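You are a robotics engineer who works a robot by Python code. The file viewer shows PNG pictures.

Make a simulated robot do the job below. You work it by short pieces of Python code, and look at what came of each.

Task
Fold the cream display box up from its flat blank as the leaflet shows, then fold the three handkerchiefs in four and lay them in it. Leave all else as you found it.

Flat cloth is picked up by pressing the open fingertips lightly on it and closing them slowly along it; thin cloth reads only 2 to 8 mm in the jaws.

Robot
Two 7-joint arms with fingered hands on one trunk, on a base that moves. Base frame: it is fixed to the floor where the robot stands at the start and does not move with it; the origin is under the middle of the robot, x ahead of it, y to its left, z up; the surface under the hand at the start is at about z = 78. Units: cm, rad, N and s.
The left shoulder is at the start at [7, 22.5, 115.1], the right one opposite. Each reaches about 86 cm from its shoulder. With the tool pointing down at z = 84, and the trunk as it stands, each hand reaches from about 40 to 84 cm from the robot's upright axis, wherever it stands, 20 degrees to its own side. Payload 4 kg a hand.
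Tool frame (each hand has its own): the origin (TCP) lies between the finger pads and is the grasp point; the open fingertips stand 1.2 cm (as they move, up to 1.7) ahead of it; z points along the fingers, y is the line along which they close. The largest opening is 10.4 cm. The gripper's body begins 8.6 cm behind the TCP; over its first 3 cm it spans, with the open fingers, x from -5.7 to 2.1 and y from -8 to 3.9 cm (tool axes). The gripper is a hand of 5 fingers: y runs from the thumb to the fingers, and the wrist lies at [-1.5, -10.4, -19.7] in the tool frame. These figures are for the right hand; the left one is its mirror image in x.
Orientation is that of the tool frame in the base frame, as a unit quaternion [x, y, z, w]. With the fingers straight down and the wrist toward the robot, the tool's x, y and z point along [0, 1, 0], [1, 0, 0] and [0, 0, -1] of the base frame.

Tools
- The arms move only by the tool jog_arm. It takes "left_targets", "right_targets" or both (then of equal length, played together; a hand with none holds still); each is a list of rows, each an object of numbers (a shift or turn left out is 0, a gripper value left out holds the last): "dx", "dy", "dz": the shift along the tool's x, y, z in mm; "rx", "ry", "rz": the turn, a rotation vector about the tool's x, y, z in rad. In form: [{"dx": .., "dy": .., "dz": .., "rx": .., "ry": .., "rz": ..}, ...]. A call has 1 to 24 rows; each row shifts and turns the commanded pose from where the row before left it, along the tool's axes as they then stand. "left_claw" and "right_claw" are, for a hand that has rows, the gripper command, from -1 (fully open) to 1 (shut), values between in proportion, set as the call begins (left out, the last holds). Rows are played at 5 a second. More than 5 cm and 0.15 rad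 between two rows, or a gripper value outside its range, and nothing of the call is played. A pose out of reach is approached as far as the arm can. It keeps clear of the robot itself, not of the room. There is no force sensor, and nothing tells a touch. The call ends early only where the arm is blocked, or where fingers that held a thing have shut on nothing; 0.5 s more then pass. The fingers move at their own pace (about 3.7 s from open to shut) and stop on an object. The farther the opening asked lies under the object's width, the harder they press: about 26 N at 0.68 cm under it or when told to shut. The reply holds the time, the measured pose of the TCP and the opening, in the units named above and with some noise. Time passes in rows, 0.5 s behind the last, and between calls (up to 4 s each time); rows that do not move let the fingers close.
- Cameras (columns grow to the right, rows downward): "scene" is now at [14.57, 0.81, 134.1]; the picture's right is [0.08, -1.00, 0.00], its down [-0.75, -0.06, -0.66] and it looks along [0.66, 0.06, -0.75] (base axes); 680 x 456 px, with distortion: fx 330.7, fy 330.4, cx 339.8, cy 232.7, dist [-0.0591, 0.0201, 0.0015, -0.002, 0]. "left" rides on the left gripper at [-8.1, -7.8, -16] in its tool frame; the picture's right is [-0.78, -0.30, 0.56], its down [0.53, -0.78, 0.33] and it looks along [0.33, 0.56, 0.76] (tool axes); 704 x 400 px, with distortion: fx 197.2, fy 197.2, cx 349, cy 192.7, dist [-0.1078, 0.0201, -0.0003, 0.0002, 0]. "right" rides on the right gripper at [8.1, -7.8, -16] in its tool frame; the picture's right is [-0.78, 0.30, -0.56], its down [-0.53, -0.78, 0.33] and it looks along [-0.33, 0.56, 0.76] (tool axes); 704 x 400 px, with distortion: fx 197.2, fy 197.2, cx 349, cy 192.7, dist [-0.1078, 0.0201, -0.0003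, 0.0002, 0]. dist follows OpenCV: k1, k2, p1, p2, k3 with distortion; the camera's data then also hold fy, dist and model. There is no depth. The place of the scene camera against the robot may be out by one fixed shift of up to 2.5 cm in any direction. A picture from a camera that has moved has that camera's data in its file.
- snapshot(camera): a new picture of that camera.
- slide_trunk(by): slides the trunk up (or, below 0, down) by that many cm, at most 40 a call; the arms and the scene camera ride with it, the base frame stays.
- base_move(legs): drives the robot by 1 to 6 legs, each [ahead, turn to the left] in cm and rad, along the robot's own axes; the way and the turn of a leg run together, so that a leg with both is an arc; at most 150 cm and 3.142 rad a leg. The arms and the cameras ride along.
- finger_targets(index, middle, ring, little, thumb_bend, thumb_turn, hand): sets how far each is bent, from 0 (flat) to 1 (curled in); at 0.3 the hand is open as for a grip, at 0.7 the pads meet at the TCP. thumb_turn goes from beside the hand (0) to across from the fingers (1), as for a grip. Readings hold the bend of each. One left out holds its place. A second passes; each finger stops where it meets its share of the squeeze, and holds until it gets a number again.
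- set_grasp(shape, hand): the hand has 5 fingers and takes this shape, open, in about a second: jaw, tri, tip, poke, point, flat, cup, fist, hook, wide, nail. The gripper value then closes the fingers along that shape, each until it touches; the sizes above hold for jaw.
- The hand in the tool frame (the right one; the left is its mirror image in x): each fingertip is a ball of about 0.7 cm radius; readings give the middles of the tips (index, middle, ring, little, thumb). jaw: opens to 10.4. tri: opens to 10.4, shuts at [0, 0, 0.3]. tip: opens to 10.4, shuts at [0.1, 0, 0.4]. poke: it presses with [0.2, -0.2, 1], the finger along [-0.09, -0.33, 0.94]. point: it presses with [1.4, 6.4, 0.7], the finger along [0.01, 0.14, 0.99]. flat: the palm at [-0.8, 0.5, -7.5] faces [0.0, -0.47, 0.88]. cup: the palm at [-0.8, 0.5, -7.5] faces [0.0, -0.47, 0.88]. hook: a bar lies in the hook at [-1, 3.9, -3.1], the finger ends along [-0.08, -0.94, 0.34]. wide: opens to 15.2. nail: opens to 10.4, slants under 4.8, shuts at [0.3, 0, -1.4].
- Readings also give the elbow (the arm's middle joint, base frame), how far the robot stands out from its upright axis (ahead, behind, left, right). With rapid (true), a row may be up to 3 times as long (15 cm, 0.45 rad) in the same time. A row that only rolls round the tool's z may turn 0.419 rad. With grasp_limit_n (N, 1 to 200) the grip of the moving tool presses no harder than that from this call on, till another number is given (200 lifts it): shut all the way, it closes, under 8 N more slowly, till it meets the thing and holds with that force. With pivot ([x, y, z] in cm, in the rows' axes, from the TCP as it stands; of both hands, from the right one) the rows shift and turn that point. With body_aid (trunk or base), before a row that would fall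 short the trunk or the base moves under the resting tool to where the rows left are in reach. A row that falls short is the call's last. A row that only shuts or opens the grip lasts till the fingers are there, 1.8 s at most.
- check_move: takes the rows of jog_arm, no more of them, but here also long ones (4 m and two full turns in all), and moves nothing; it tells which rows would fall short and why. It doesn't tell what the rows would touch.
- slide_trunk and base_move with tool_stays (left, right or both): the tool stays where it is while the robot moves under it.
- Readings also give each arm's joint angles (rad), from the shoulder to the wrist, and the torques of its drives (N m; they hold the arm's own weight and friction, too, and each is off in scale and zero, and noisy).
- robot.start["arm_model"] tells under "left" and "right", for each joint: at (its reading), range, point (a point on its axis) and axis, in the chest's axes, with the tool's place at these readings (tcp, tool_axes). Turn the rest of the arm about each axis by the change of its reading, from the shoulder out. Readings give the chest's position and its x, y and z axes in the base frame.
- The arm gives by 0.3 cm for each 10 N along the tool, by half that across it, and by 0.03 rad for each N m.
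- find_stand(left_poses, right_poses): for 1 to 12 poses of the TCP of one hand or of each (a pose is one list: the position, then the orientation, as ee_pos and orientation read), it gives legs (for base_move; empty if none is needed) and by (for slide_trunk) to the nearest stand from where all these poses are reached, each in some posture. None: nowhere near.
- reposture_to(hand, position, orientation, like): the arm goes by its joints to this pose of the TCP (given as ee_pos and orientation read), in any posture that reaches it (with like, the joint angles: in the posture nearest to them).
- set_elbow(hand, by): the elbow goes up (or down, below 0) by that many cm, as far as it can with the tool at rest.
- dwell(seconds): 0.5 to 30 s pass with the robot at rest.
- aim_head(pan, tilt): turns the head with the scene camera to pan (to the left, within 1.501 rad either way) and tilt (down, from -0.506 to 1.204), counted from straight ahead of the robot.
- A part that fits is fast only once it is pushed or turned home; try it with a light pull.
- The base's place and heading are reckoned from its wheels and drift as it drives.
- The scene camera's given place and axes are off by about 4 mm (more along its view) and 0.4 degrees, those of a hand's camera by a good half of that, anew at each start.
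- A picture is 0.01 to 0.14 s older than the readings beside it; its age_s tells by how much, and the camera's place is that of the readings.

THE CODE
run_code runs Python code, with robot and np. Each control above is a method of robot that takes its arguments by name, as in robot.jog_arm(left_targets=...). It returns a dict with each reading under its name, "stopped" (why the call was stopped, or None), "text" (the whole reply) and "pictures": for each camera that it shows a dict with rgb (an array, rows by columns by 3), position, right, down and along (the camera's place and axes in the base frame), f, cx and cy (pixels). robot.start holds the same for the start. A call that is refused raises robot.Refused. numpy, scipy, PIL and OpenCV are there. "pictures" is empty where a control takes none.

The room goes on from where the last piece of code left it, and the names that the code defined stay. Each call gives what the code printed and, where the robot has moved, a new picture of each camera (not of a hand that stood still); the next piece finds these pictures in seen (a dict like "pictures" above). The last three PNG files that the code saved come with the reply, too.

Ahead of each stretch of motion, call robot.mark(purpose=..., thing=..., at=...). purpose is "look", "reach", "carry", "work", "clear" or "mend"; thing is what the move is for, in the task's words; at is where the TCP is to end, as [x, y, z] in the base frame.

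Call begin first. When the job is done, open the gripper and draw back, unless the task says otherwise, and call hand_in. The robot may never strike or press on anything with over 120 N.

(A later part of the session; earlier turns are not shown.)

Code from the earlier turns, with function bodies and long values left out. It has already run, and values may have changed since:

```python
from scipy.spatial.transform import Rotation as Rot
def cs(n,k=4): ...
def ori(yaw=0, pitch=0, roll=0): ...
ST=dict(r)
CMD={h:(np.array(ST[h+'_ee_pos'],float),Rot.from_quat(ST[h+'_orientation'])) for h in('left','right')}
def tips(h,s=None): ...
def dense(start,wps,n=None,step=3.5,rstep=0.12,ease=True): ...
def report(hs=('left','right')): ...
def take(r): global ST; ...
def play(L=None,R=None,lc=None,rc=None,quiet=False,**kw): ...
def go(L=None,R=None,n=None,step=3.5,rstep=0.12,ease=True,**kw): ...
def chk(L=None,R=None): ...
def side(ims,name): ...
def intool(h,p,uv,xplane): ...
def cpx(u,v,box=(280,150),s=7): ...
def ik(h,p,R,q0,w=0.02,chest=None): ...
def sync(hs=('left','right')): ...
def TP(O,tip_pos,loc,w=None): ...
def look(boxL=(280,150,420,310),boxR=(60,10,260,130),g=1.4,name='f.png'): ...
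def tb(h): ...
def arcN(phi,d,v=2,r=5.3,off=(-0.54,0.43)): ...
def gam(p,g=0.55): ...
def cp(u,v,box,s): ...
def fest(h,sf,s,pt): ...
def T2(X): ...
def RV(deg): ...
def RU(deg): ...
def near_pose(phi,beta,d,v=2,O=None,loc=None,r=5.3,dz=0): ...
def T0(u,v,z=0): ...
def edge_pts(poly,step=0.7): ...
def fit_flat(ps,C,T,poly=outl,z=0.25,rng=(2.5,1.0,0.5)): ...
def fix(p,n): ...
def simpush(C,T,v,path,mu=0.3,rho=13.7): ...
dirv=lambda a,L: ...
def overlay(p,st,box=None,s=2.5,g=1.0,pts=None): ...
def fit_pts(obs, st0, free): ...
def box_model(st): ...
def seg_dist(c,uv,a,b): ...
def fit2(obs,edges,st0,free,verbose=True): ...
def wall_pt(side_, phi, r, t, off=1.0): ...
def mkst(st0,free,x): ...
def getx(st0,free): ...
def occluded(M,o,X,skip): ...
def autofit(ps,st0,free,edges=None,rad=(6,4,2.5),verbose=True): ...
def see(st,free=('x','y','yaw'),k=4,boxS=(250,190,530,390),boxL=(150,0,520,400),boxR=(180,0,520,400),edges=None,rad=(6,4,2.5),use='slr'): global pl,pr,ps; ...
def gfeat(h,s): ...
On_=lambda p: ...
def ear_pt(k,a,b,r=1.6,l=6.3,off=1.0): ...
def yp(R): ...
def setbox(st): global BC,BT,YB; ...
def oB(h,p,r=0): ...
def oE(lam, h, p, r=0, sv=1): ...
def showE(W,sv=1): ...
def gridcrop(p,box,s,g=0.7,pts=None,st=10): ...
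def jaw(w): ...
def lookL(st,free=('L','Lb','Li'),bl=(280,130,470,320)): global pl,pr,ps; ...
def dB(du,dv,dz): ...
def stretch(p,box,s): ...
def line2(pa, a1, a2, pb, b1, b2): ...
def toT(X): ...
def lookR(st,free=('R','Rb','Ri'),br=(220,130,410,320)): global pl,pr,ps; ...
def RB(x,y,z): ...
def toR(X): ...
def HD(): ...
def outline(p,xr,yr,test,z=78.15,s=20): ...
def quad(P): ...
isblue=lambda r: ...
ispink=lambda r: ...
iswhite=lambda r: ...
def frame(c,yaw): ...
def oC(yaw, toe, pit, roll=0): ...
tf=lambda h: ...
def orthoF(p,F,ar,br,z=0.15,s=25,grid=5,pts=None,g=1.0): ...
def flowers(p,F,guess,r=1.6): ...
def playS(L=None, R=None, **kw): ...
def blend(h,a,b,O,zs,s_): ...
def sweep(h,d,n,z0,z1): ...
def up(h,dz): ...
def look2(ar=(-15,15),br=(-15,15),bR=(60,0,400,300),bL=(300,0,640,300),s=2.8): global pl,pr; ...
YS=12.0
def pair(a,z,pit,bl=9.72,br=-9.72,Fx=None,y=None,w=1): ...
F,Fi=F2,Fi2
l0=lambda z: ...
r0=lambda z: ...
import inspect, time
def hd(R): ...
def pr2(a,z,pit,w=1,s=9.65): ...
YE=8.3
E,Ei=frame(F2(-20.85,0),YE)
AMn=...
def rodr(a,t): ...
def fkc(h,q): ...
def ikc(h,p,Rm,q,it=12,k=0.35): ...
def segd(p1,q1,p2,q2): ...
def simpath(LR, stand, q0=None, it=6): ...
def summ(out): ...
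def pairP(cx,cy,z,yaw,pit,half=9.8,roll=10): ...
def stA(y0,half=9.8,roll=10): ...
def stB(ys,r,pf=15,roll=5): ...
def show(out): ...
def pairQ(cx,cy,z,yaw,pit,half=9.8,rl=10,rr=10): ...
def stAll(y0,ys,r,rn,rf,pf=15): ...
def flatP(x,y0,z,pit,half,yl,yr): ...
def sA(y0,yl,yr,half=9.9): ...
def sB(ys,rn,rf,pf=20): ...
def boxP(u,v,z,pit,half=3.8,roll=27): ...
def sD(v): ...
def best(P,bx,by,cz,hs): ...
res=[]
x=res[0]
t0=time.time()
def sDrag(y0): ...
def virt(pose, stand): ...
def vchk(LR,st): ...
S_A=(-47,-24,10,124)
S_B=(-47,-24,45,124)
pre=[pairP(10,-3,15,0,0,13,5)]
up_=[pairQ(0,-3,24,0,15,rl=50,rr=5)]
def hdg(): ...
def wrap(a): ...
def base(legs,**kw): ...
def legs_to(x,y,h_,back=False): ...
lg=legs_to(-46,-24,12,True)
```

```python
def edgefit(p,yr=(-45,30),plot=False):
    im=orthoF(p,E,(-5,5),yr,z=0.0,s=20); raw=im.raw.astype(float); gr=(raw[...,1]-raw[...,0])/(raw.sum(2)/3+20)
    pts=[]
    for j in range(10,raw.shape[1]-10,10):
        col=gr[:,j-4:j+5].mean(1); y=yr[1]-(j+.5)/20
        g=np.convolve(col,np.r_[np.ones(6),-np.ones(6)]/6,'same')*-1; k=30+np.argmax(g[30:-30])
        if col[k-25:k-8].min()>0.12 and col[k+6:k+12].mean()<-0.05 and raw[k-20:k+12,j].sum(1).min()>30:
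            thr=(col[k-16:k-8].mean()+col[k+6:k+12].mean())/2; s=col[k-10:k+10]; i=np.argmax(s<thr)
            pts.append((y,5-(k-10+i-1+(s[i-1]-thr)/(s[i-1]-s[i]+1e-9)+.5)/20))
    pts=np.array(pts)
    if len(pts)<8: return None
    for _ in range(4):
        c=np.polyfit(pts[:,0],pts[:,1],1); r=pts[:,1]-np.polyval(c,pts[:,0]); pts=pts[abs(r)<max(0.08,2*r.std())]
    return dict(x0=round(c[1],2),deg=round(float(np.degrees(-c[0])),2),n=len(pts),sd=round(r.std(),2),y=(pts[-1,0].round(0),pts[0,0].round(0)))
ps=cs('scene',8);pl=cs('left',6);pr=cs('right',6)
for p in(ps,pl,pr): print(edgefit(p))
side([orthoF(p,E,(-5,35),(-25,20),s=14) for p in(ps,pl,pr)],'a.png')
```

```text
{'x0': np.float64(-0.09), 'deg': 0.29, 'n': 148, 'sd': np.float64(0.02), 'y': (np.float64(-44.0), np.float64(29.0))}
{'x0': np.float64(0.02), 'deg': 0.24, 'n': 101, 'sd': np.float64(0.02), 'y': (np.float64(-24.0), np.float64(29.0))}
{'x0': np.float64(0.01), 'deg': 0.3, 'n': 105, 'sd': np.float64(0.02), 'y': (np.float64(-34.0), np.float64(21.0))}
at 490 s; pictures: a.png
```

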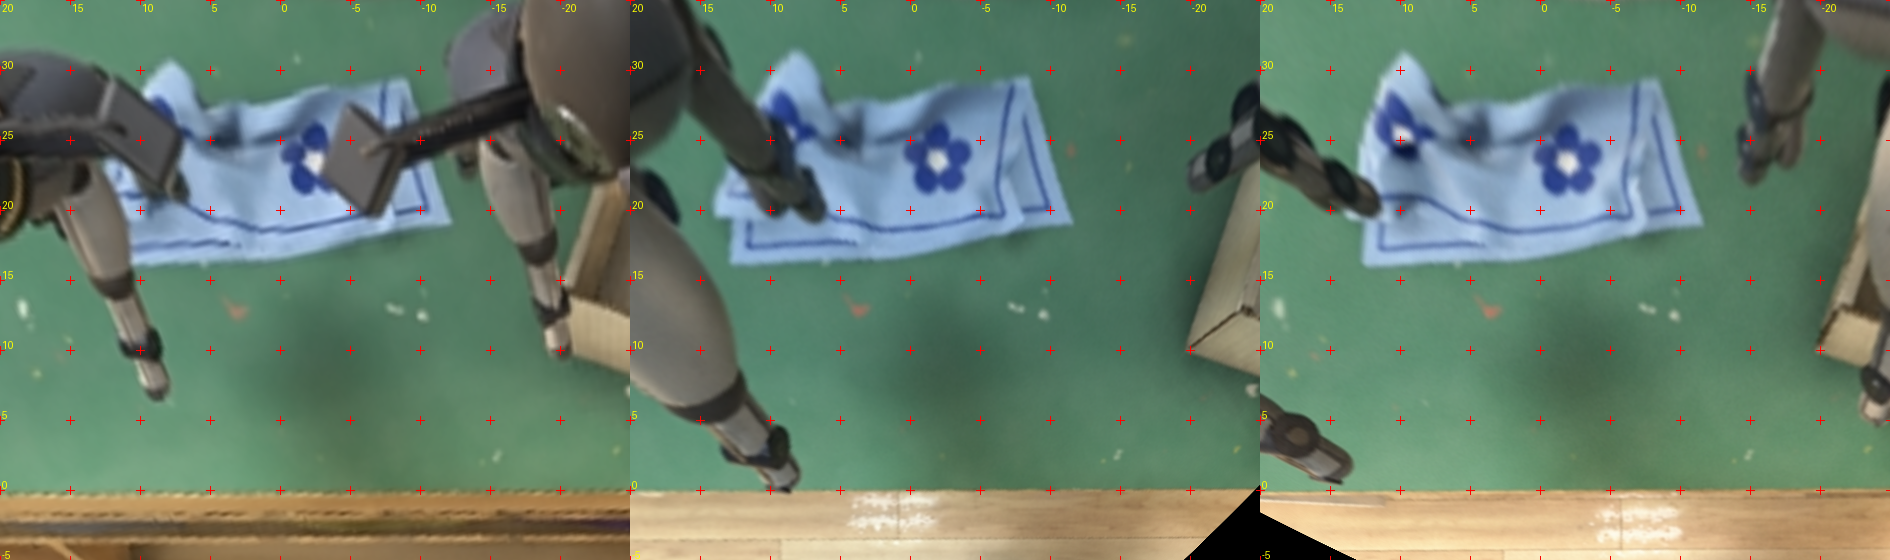

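```python
E,Ei=frame(E(0.0,0),YE+0.27); YE+=0.27; F,Fi=E,Ei
fmL=np.mean(ST['left_fingertips'][:2],axis=0); fmR=np.mean(ST['right_fingertips'][:2],axis=0); print(fmL,fmR,ST['left_fingertips'],ST['right_fingertips'])
OLd=ori(YE-14,-3,-3);ORd=ori(YE+16,-3,3)
Lw=[TP(OLd,E(21.5,12.5,6),fmL)];Rw=[TP(ORd,E(21,-6,6),fmR)]
robot.mark(purpose='reach',thing='blue handkerchief',at=list(Rw[-1][0]))
go(L=Lw,R=Rw)
print(tf('left'),tf('right'))
ps=cs('scene',6);pl=cs('left',6);pr=cs('right',6)
P_=np.r_[tf('left'),tf('right')]
side([orthoF(p,E,(12,34),(-13,17),s=30,grid=2,z=0.3,pts=P_) for p in(pr,pl)],'a.png')
side([gridcrop(pr,(160,40,400,260),4,0.9,st=20),gridcrop(pl,(280,60,520,280),4,0.8,st=20)],'b.png')
```

```text
[-0.015  5.74   0.4  ] [0.035 5.82  0.325] [[-0.96, 5.59, 0.4], [0.93, 5.89, 0.4], [2.49, -0.74, -5.46], [3.71, -0.74, -6.26], [-0.08, -5.99, 0.22]] [[0.99, 5.72, 0.26], [-0.92, 5.92, 0.39], [-2.48, -0.72, -5.58], [-3.67, -0.79, -6.19], [-0.08, -5.94, 0.15]]
left pos [37.08 55.71 84.69] err [-0.08  0.07 -0.01] rot err [0.    0.001 0.004] w 10.1 tri bend [0.31, 0.3, 0.95, 0.96, 0.32, 0.97]
   q [0.908, 0.565, -0.756, 1.077, 1.054, -1.056, -0.187] tq [16.76, 3.81, 5.83, 5.13, 0.21, 0.82, 0.14] elbow [-2.9, 55.1, 104.2]
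right pos [39.83 34.32 84.67] err [-0.03  0.08  0.04] rot err [ 0.001  0.002 -0.001] w 9.75 tri bend [0.31, 0.3, 0.95, 0.96, 0.34, 0.97]
   q [0.871, -0.033, -0.888, 1.148, 0.271, -1.292, 0.77] tq [20.1, -2.52, 3.39, 5.1, -0.66, 0.65, -0.13] elbow [19.1, 0.3, 100.5]
[[21.07 11.72  6.05]
 [21.8  13.49  5.93]
 [16.11 16.8  12.04]
 [16.45 18.01 12.78]
 [10.06 15.34  6.79]] [[ 20.64  -5.03   6.16]
 [ 21.34  -6.81   5.92]
 [ 15.78 -10.35  12.14]
 [ 16.08 -11.53  12.69]
 [  9.74  -9.26   6.83]]
at 492 s; pictures: scene, right, left, a.png, b.png
```

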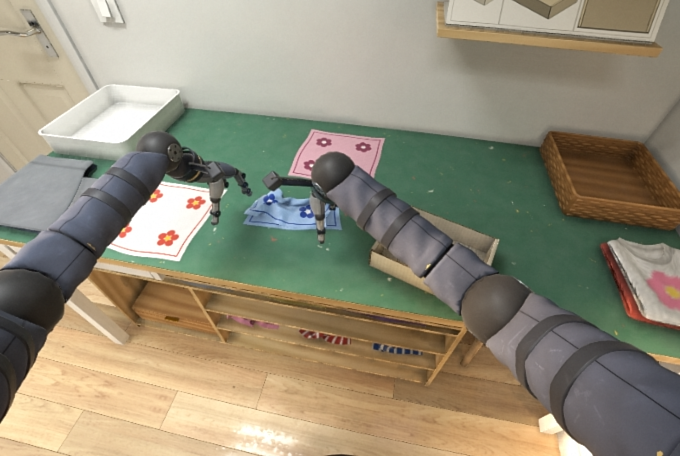

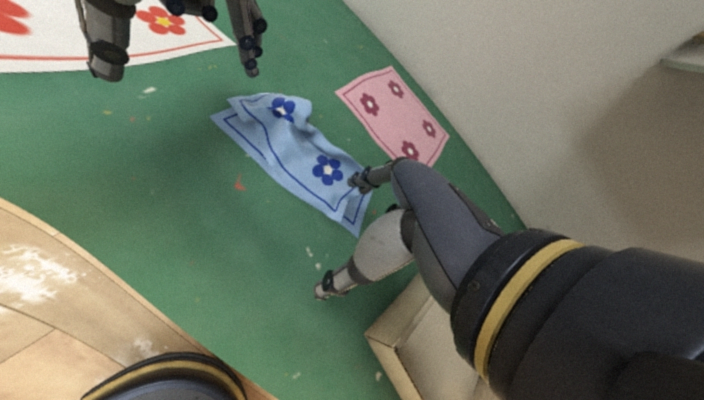

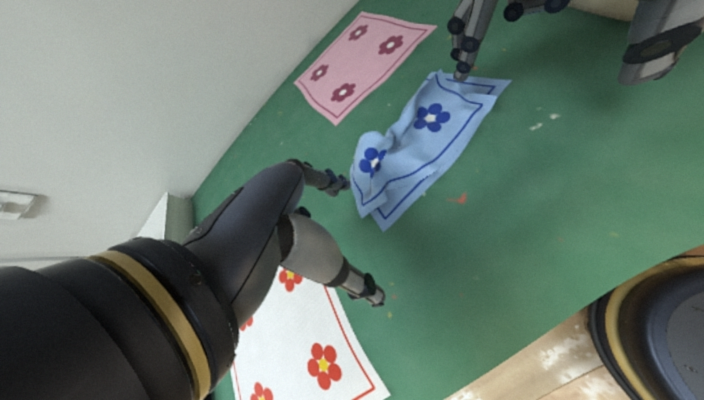

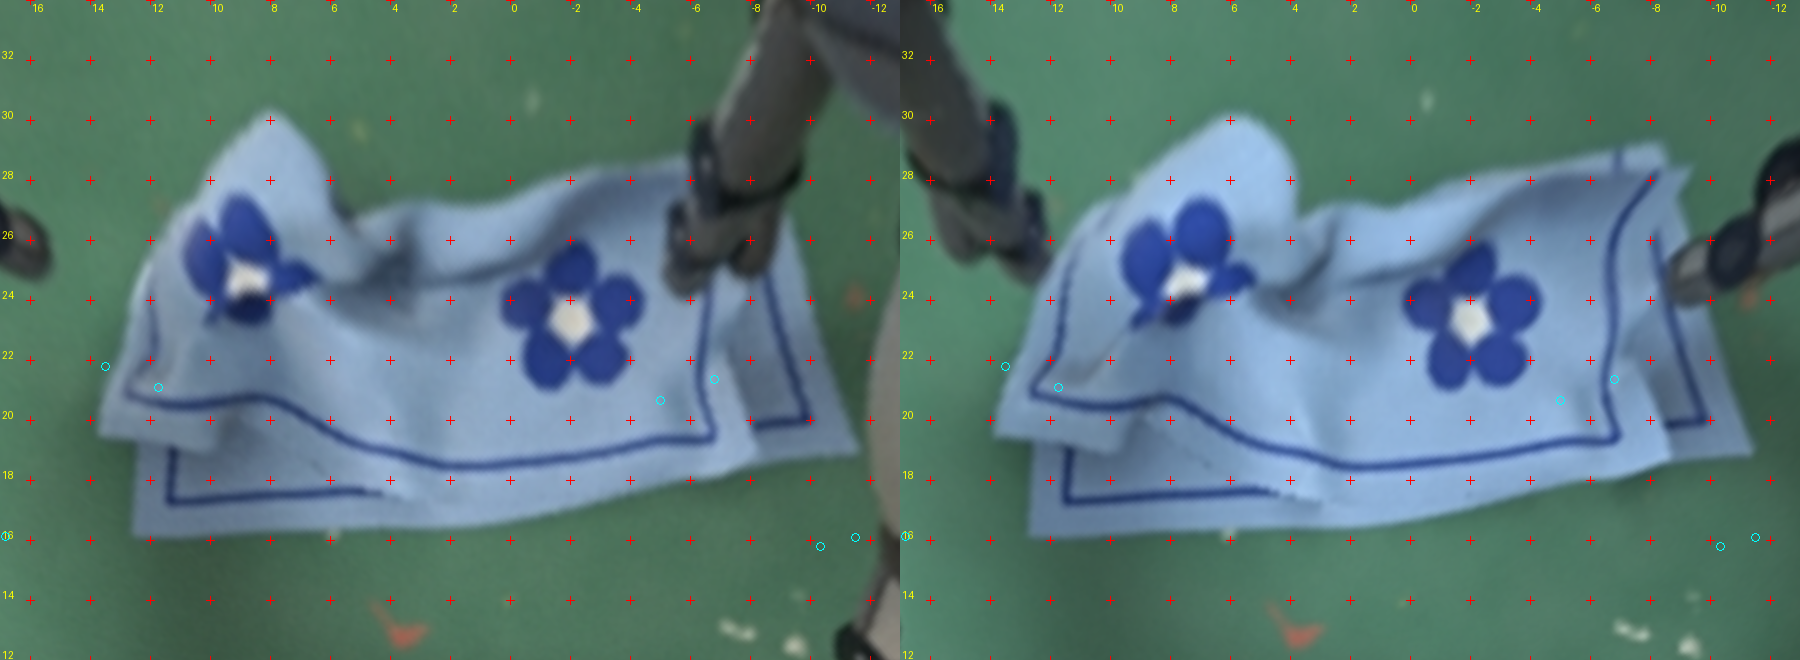

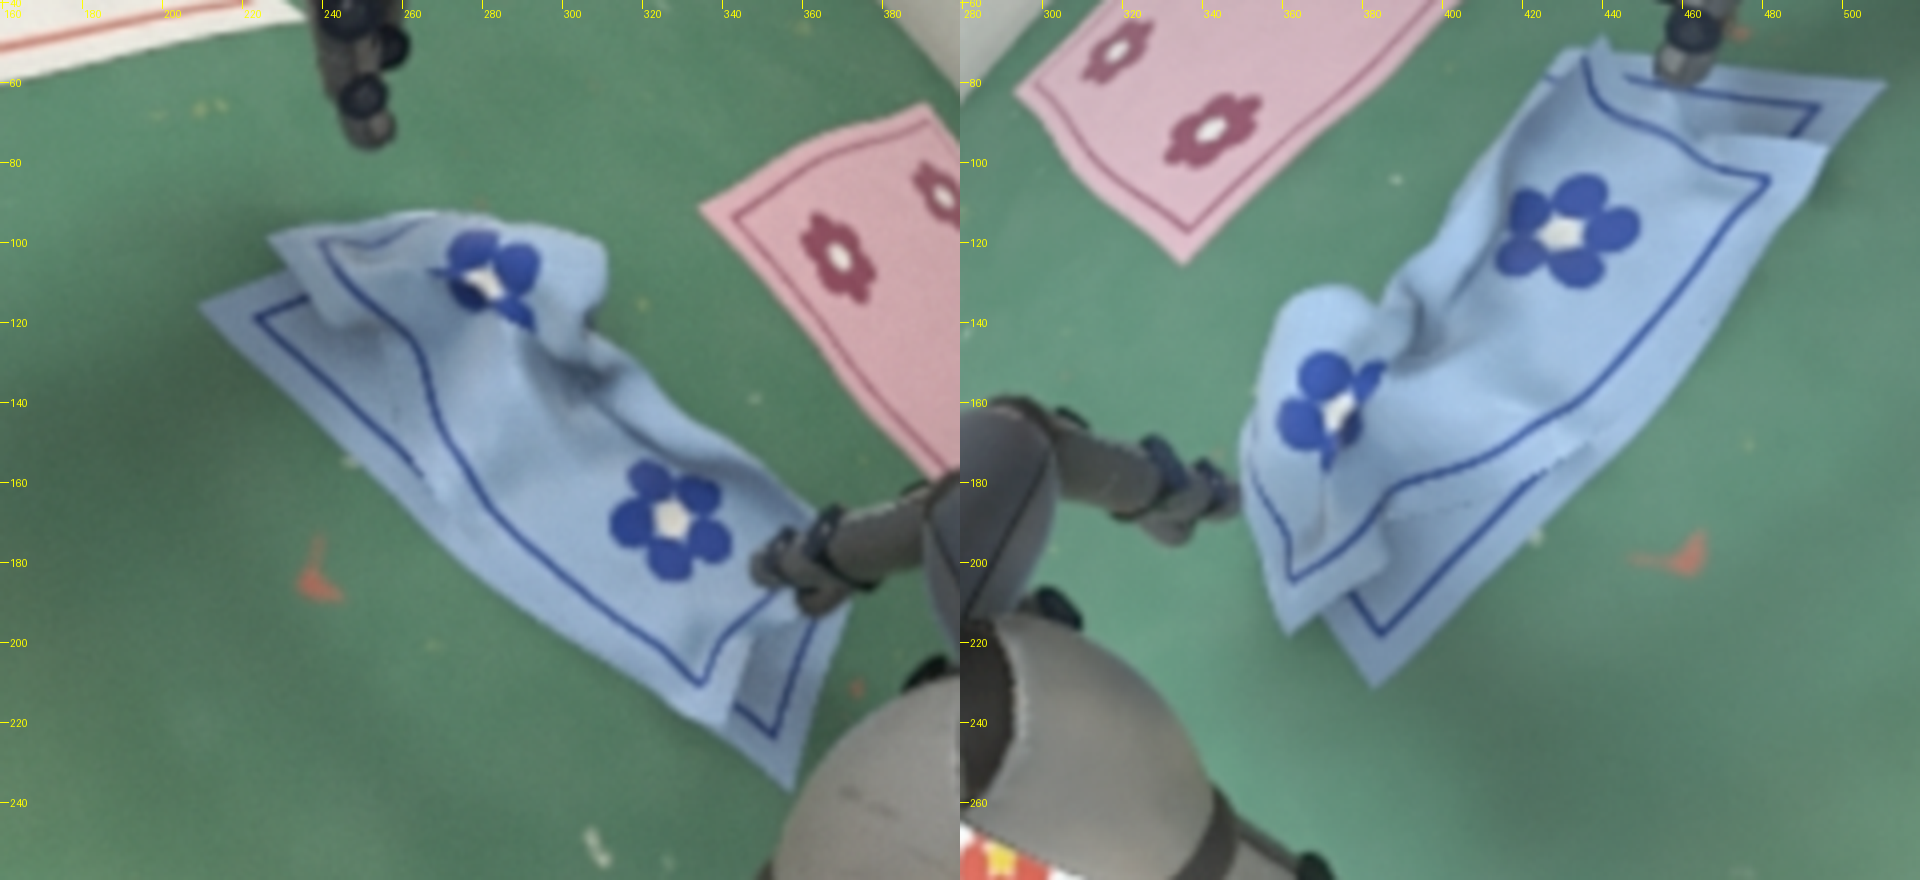

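```python
OLd=ori(YE-14,-3,0);ORd=ori(YE+15,-3,-2)
robot.mark(purpose='mend',thing='blue handkerchief',at=list(TP(ORd,E(0.6,-12.2,0.68),fmR)[0]))
go(L=[TP(OLd,E(21.9,11.1,2.5),fmL),TP(OLd,E(21.9,11.0,0.72),fmL)],R=[TP(ORd,E(20.9,-5.2,2.5),fmR),TP(ORd,E(20.9,-5.2,0.72),fmR)],n=5)
print(tf('left')[:2],tf('right')[:2])
go(L=[TP(OLd,E(17,10.7,0.70),fmL),TP(OLd,E(11,9.2,0.66),fmL)],R=[TP(ORd,E(17,-6.7,0.70),fmR),TP(ORd,E(11,-9.2,0.66),fmR)],n=9)
print(tf('left')[:2],tf('right')[:2])
pl=cs('left',6);pr=cs('right',6)
P_=np.r_[tf('left'),tf('right')]
side([orthoF(p,E,(3,33),(-15,15),s=30,grid=2,z=0.15,pts=P_) for p in(pr,pl)],'a.png')
```

```text
left pos [37.74 54.28 79.55] err [-0.04  0.09  0.13] rot err [ 0.003 -0.004 -0.002] w 10.1 tri bend [0.31, 0.3, 0.95, 0.96, 0.32, 0.97]
   q [0.859, 0.501, -0.798, 1.007, 0.974, -0.932, -0.195] tq [15.42, 4.16, 5.35, 4.85, 0.16, 0.54, 0.16] elbow [-2.3, 53.2, 102.5]
right pos [39.55 35.2  79.5 ] err [-0.03  0.07  0.15] rot err [ 0.    -0.002  0.005] w 9.75 tri bend [0.31, 0.3, 0.95, 0.96, 0.34, 0.97]
   q [0.979, -0.052, -1.218, 0.953, 0.382, -1.152, 0.955] tq [18.95, -3.62, 3.62, 2.78, -0.5, 0.51, -0.22] elbow [20.3, 1.8, 103.1]
[[21.5  10.2   0.88]
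 [22.25 11.96  0.87]] [[20.52 -4.2   0.91]
 [21.22 -5.99  0.84]]
left pos [27.26 50.88 79.48] err [-0.01  0.09  0.12] rot err [ 0.003 -0.007  0.001] w 10.15 tri bend [0.31, 0.3, 0.95, 0.96, 0.31, 0.98]
   q [0.579, 0.77, -0.761, 1.576, 0.86, -0.97, 0.11] tq [10.91, 7.05, 5.57, 4.16, 0.32, 0.1, 0.07] elbow [-12.9, 57.3, 100.9]
right pos [30.42 29.79 79.46] err [0.03 0.09 0.17] rot err [ 0.003 -0.004  0.005] w 9.75 tri bend [0.31, 0.3, 0.95, 0.96, 0.34, 0.97]
   q [0.874, 0.173, -1.337, 1.506, 0.316, -1.393, 1.19] tq [15.75, -0.96, 3.84, 3.28, -0.04, -0.13, -0.22] elbow [20.7, -5.9, 100.1]
[[10.77  8.41  0.79]
 [11.38 10.04  0.83]] [[10.69 -8.19  0.9 ]
 [11.35 -9.95  0.76]]
at 497 s; pictures: scene, right, left, a.png
```

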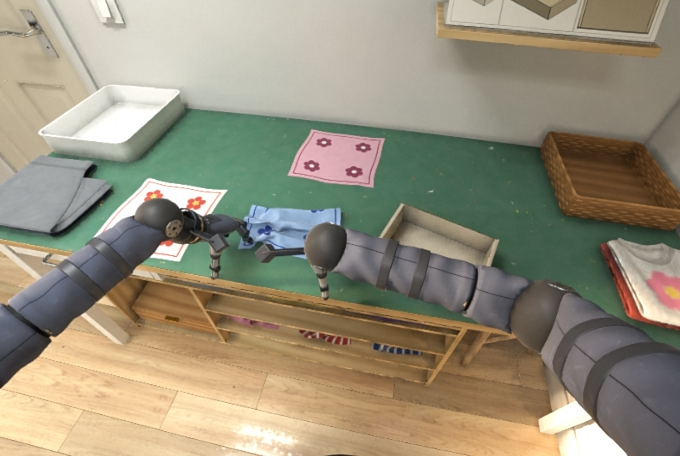

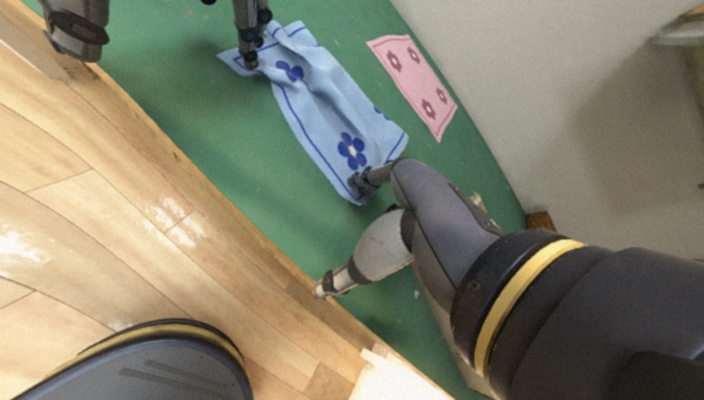

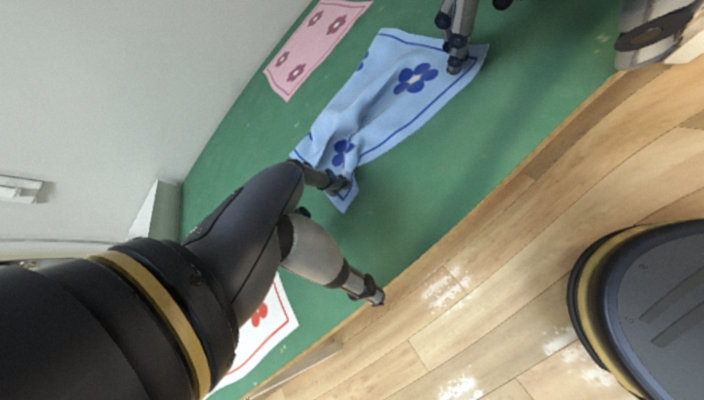

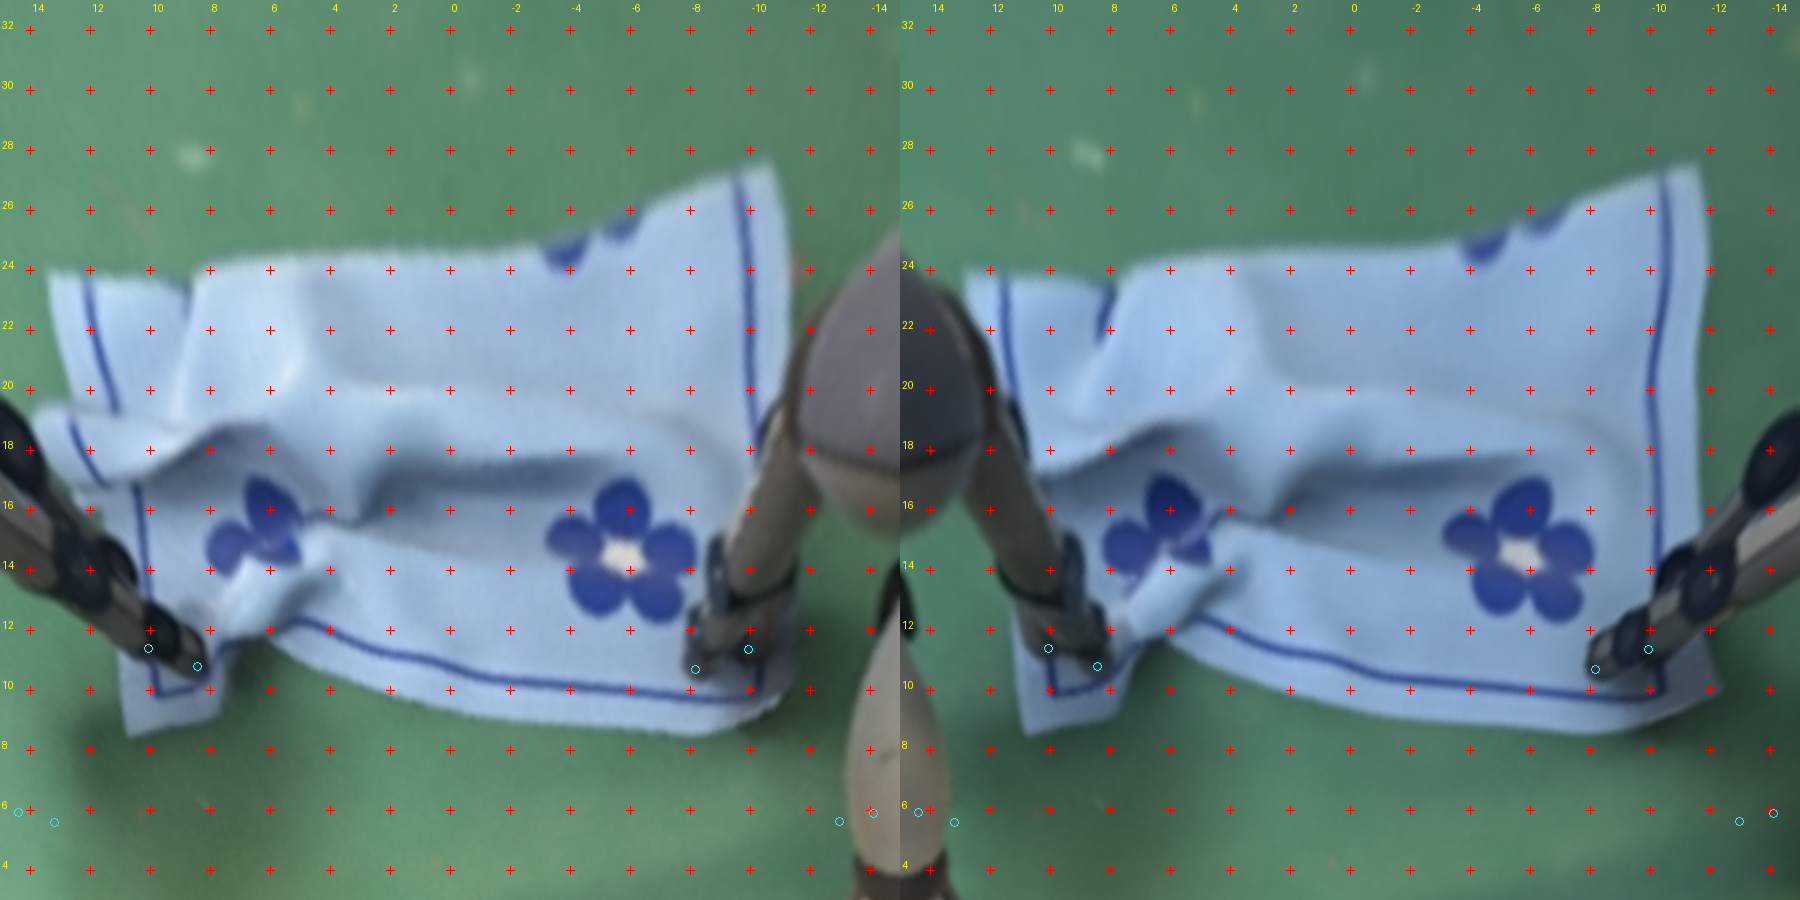

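```python
go(L=[TP(OLd,E(5,8.2,0.66),fmL),TP(OLd,E(0.2,7.1,0.68),fmL)],R=[TP(ORd,E(5,-11.5,0.66),fmR),TP(ORd,E(0.2,-13.0,0.68),fmR)],n=9)
print(tf('left')[:2],tf('right')[:2])
pl=cs('left',6);pr=cs('right',6);ps=cs('scene',6)
P_=np.r_[tf('left'),tf('right')]
side([orthoF(p,E,(-6,24),(-18,12),s=30,grid=2,z=0.15,pts=P_) for p in(pr,pl)],'a.png')
side([gridcrop(pr,(180,20,420,240),4,0.9,st=20),gridcrop(pl,(280,20,520,240),4,0.8,st=20)],'b.png')
```

```text
left pos [16.89 47.13 79.47] err [-0.01  0.03  0.09] rot err [ 0.003 -0.01  -0.002] w 10.29 tri bend [0.31, 0.3, 0.95, 0.96, 0.3, 0.97]
   q [0.297, 0.991, -0.707, 1.976, 0.724, -0.932, 0.358] tq [7.15, 8.85, 4.88, 4.06, 0.32, -0.08, 0.04] elbow [-21.7, 59.4, 102.9]
right pos [20.32 24.42 79.5 ] err [0.04 0.09 0.19] rot err [ 0.005 -0.005  0.004] w 9.75 tri bend [0.31, 0.3, 0.95, 0.96, 0.34, 0.97]
   q [0.754, 0.286, -1.435, 1.895, 0.192, -1.613, 1.363] tq [11.71, 0.05, 2.99, 3.58, -0.09, -0.13, -0.1] elbow [18.8, -10.4, 97.5]
[[-0.03  6.19  0.89]
 [ 0.63  7.91  0.81]] [[ -0.09 -12.     0.95]
 [  0.53 -13.7    0.8 ]]
at 502 s; pictures: scene, right, left, a.png, b.png
```

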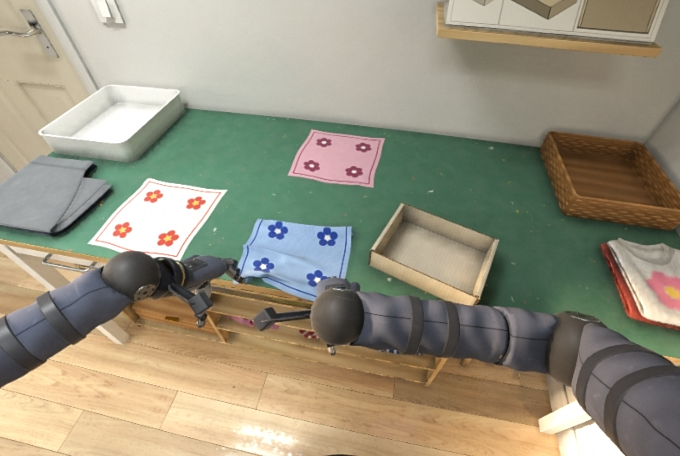

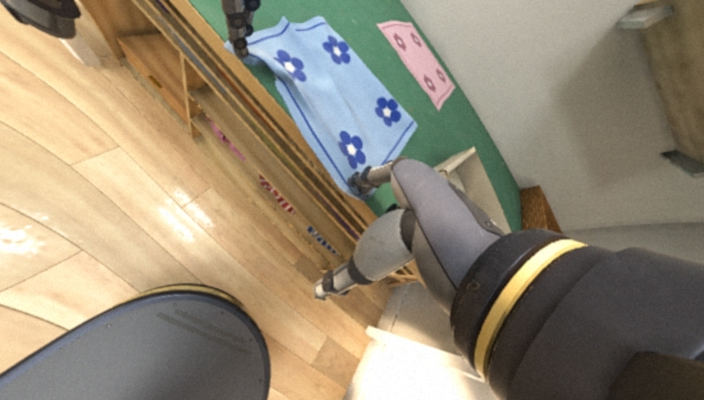

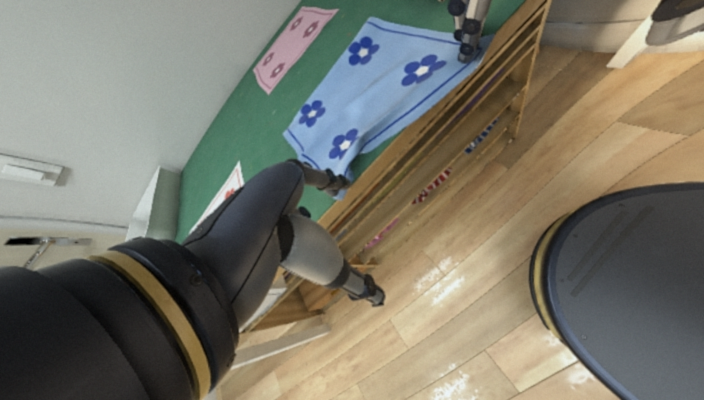

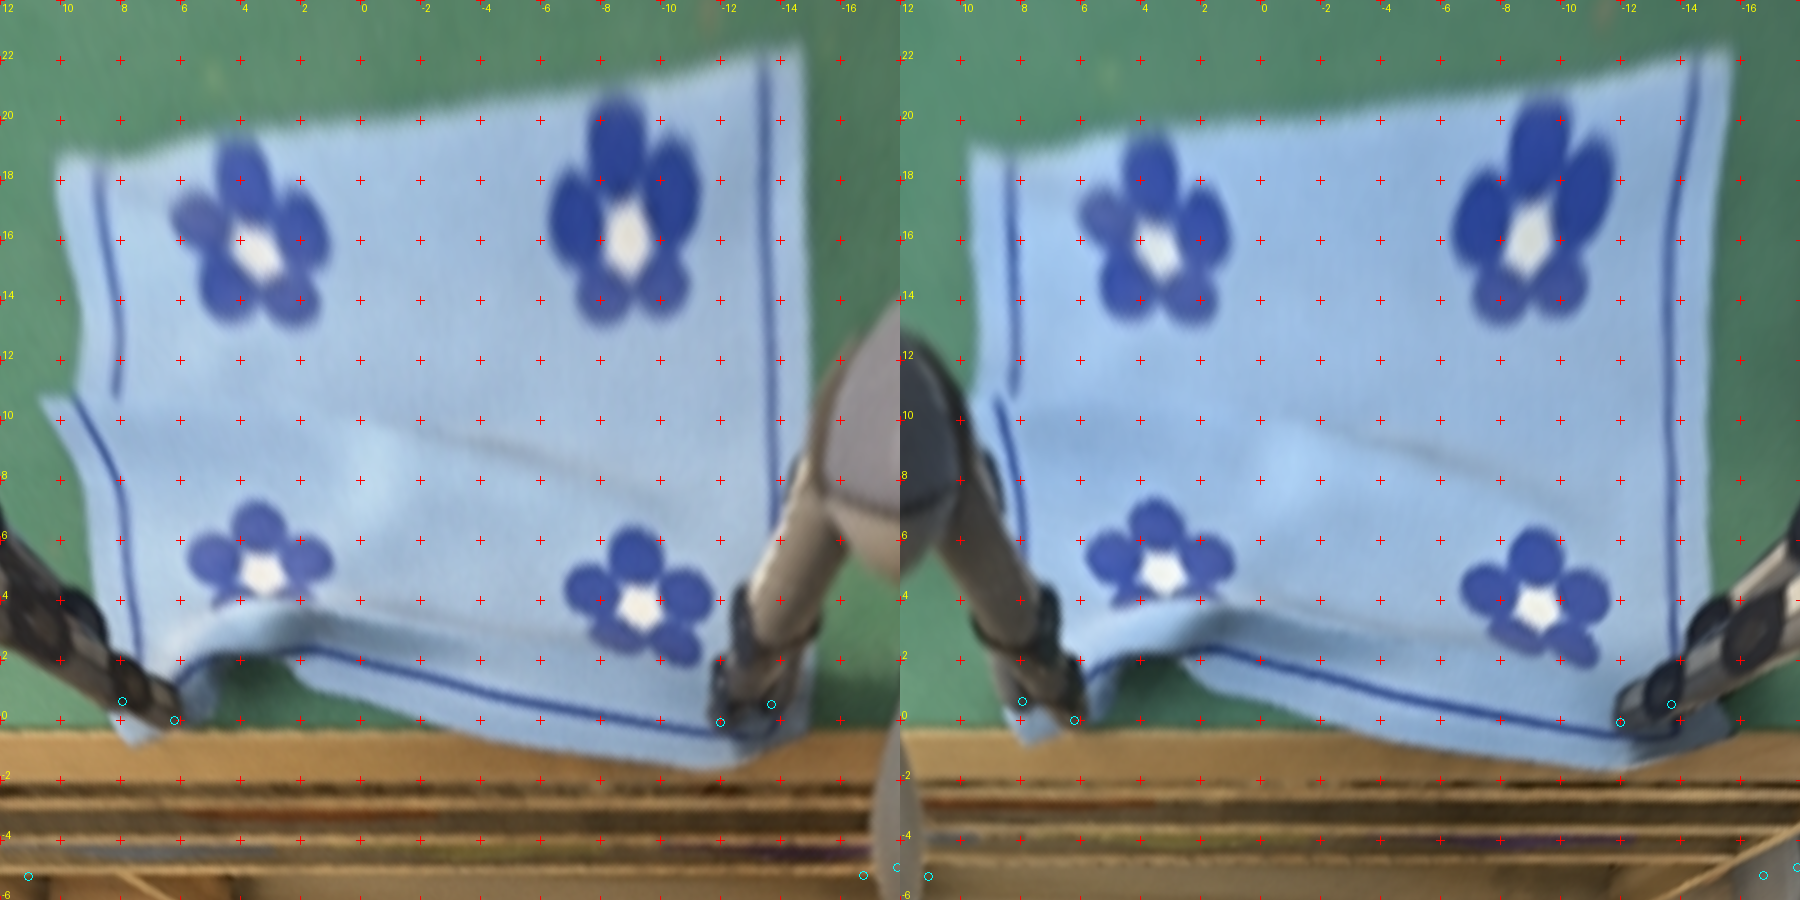

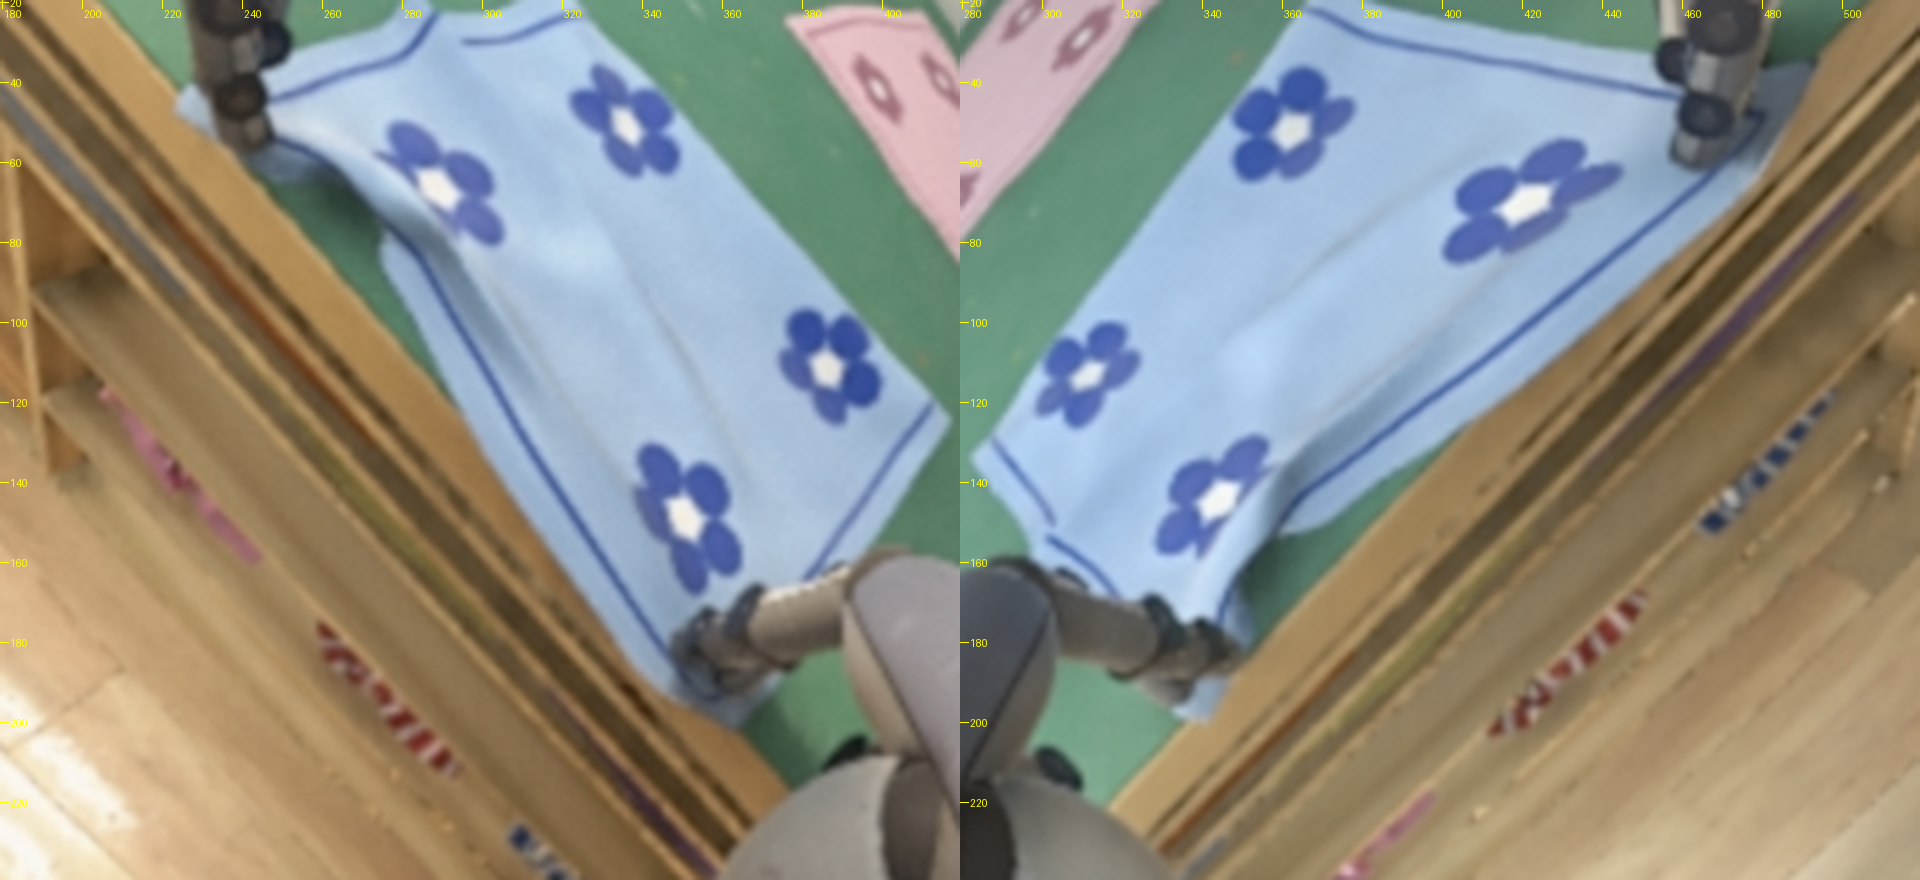

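```python
robot.mark(purpose='mend',thing='blue handkerchief',at=list(TP(ORd,E(1.2,-12.8,0.68),fmR)[0]))
pL=lambda x,y,z:TP(OLd,E(x,y,z),fmL); pR=lambda x,y,z:TP(ORd,E(x,y,z),fmR)
Ls=[pL(0.4,7.1,1.6),pL(1.6,7.1,2.6),pL(2.7,7.0,1.9),pL(2.9,7.0,0.68),pL(2.9,7.0,0.62),pL(2.3,7.2,0.62),pL(1.5,7.5,0.62),pL(0.8,7.7,0.62),pL(0.6,7.8,0.64)]
Rs=[pR(0.4,-13,1.6),pR(1.6,-12.9,2.4),pR(2.6,-12.7,1.8),pR(2.8,-12.7,0.68),pR(2.8,-12.7,0.62),pR(2.5,-12.7,0.62),pR(2.0,-12.75,0.62),pR(1.5,-12.8,0.62),pR(1.4,-12.8,0.64)]
play(L=Ls,R=Rs,quiet=True)
Lw=[pL(0.6,7.9,3),(E(-6.5,10.5,4.5),ori(YE-22,22,0)),(E(-6,10.0,1.0),ori(YE-35,52,0))]
Rw=[pR(1.4,-12.8,3),(E(-6.5,-13.5,4.5),ori(YE+10,22,0)),(E(-6.5,-13.5,1.0),ori(YE+8,52,0))]
print(chk(L=Lw,R=Rw)['text'][:100])
out=simpath(list(zip(dense(CMD['left'],Lw,10),dense(CMD['right'],Rw,10))),(-46.1,-25.1,hdg()-YE,ST['chest position'][2]),q0={h:ST[h+'_joint angles'] for h in AMn});print(summ(out));show(out[-1:])
robot.mark(purpose='reach',thing='blue handkerchief',at=list(Rw[-1][0]))
go(L=Lw,R=Rw,lc=1-4.5/5.2,rc=1-4.5/5.2)
print(tf('left'),tf('right'))
pl=cs('left',6);pr=cs('right',6);ps=cs('scene',6)
side([gridcrop(pr,(180,20,420,260),4,0.9,st=20),gridcrop(pl,(280,20,520,260),4,0.8,st=20)],'b.png')
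orthoF(ps,E,(-8,24),(-20,14),s=30,grid=2,z=0.1,pts=np.r_[tf('left'),tf('right')]).save('a.png')
```

```text
every row is in reach
left fingertips at the last pose, as now bent (base frame): [[18.9, 46.1, 83.3
{'err': np.float64(0.0), 'mg': np.float64(0.24), 'arm': np.float64(30.0), 'trunk': np.float64(19.7), 'tab': np.float64(16.0)}
l e0.0 m1.03(j4) [ 0.   1.  -0.8  1.5  0.3  0.8  0.5] el[-47.  26.  25.] | r e0.0 m0.24(j6) [ 0.5  0.2 -1.8  1.6 -1.  -1.8  1.8] el[-19. -46.  14.] arm36 tr20 tab19
left pos [15.91 48.48 78.96] err [-0.11 -0.01 -0.04] rot err [-0.003  0.003 -0.001] w 4.48 tri bend [0.53, 0.53, 0.95, 0.96, 0.52, 1.0]
   q [0.113, 1.08, -0.902, 1.492, 0.41, 0.778, 0.428] tq [6.07, 12.15, 5.82, 3.97, 0.52, 1.04, 0.13] elbow [-25.91, 59.5, 104.0]
right pos [19.   25.27 79.01] err [-0.03  0.09  0.01] rot err [0.002 0.    0.001] w 4.56 tri bend [0.53, 0.53, 0.95, 0.96, 0.52, 1.0]
   q [0.442, 0.188, -1.728, 1.609, -1.112, -1.691, 1.78] tq [10.19, -2.51, 2.48, 5.15, -1.3, -0.04, -0.16] elbow [9.8, -10.2, 91.0]
[[-4.87  8.04  3.12]
 [-3.81  9.54  2.98]
 [-8.57 14.78  3.74]
 [-8.44 16.06  4.13]
 [-7.43 10.91 -1.58]] [[ -4.5  -12.19   3.13]
 [ -4.22 -13.99   3.13]
 [-10.9  -16.57   3.85]
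 [-11.31 -17.8    4.19]
 [ -8.06 -13.59  -1.54]]
at 507 s; pictures: scene, right, left, b.png, a.png
```

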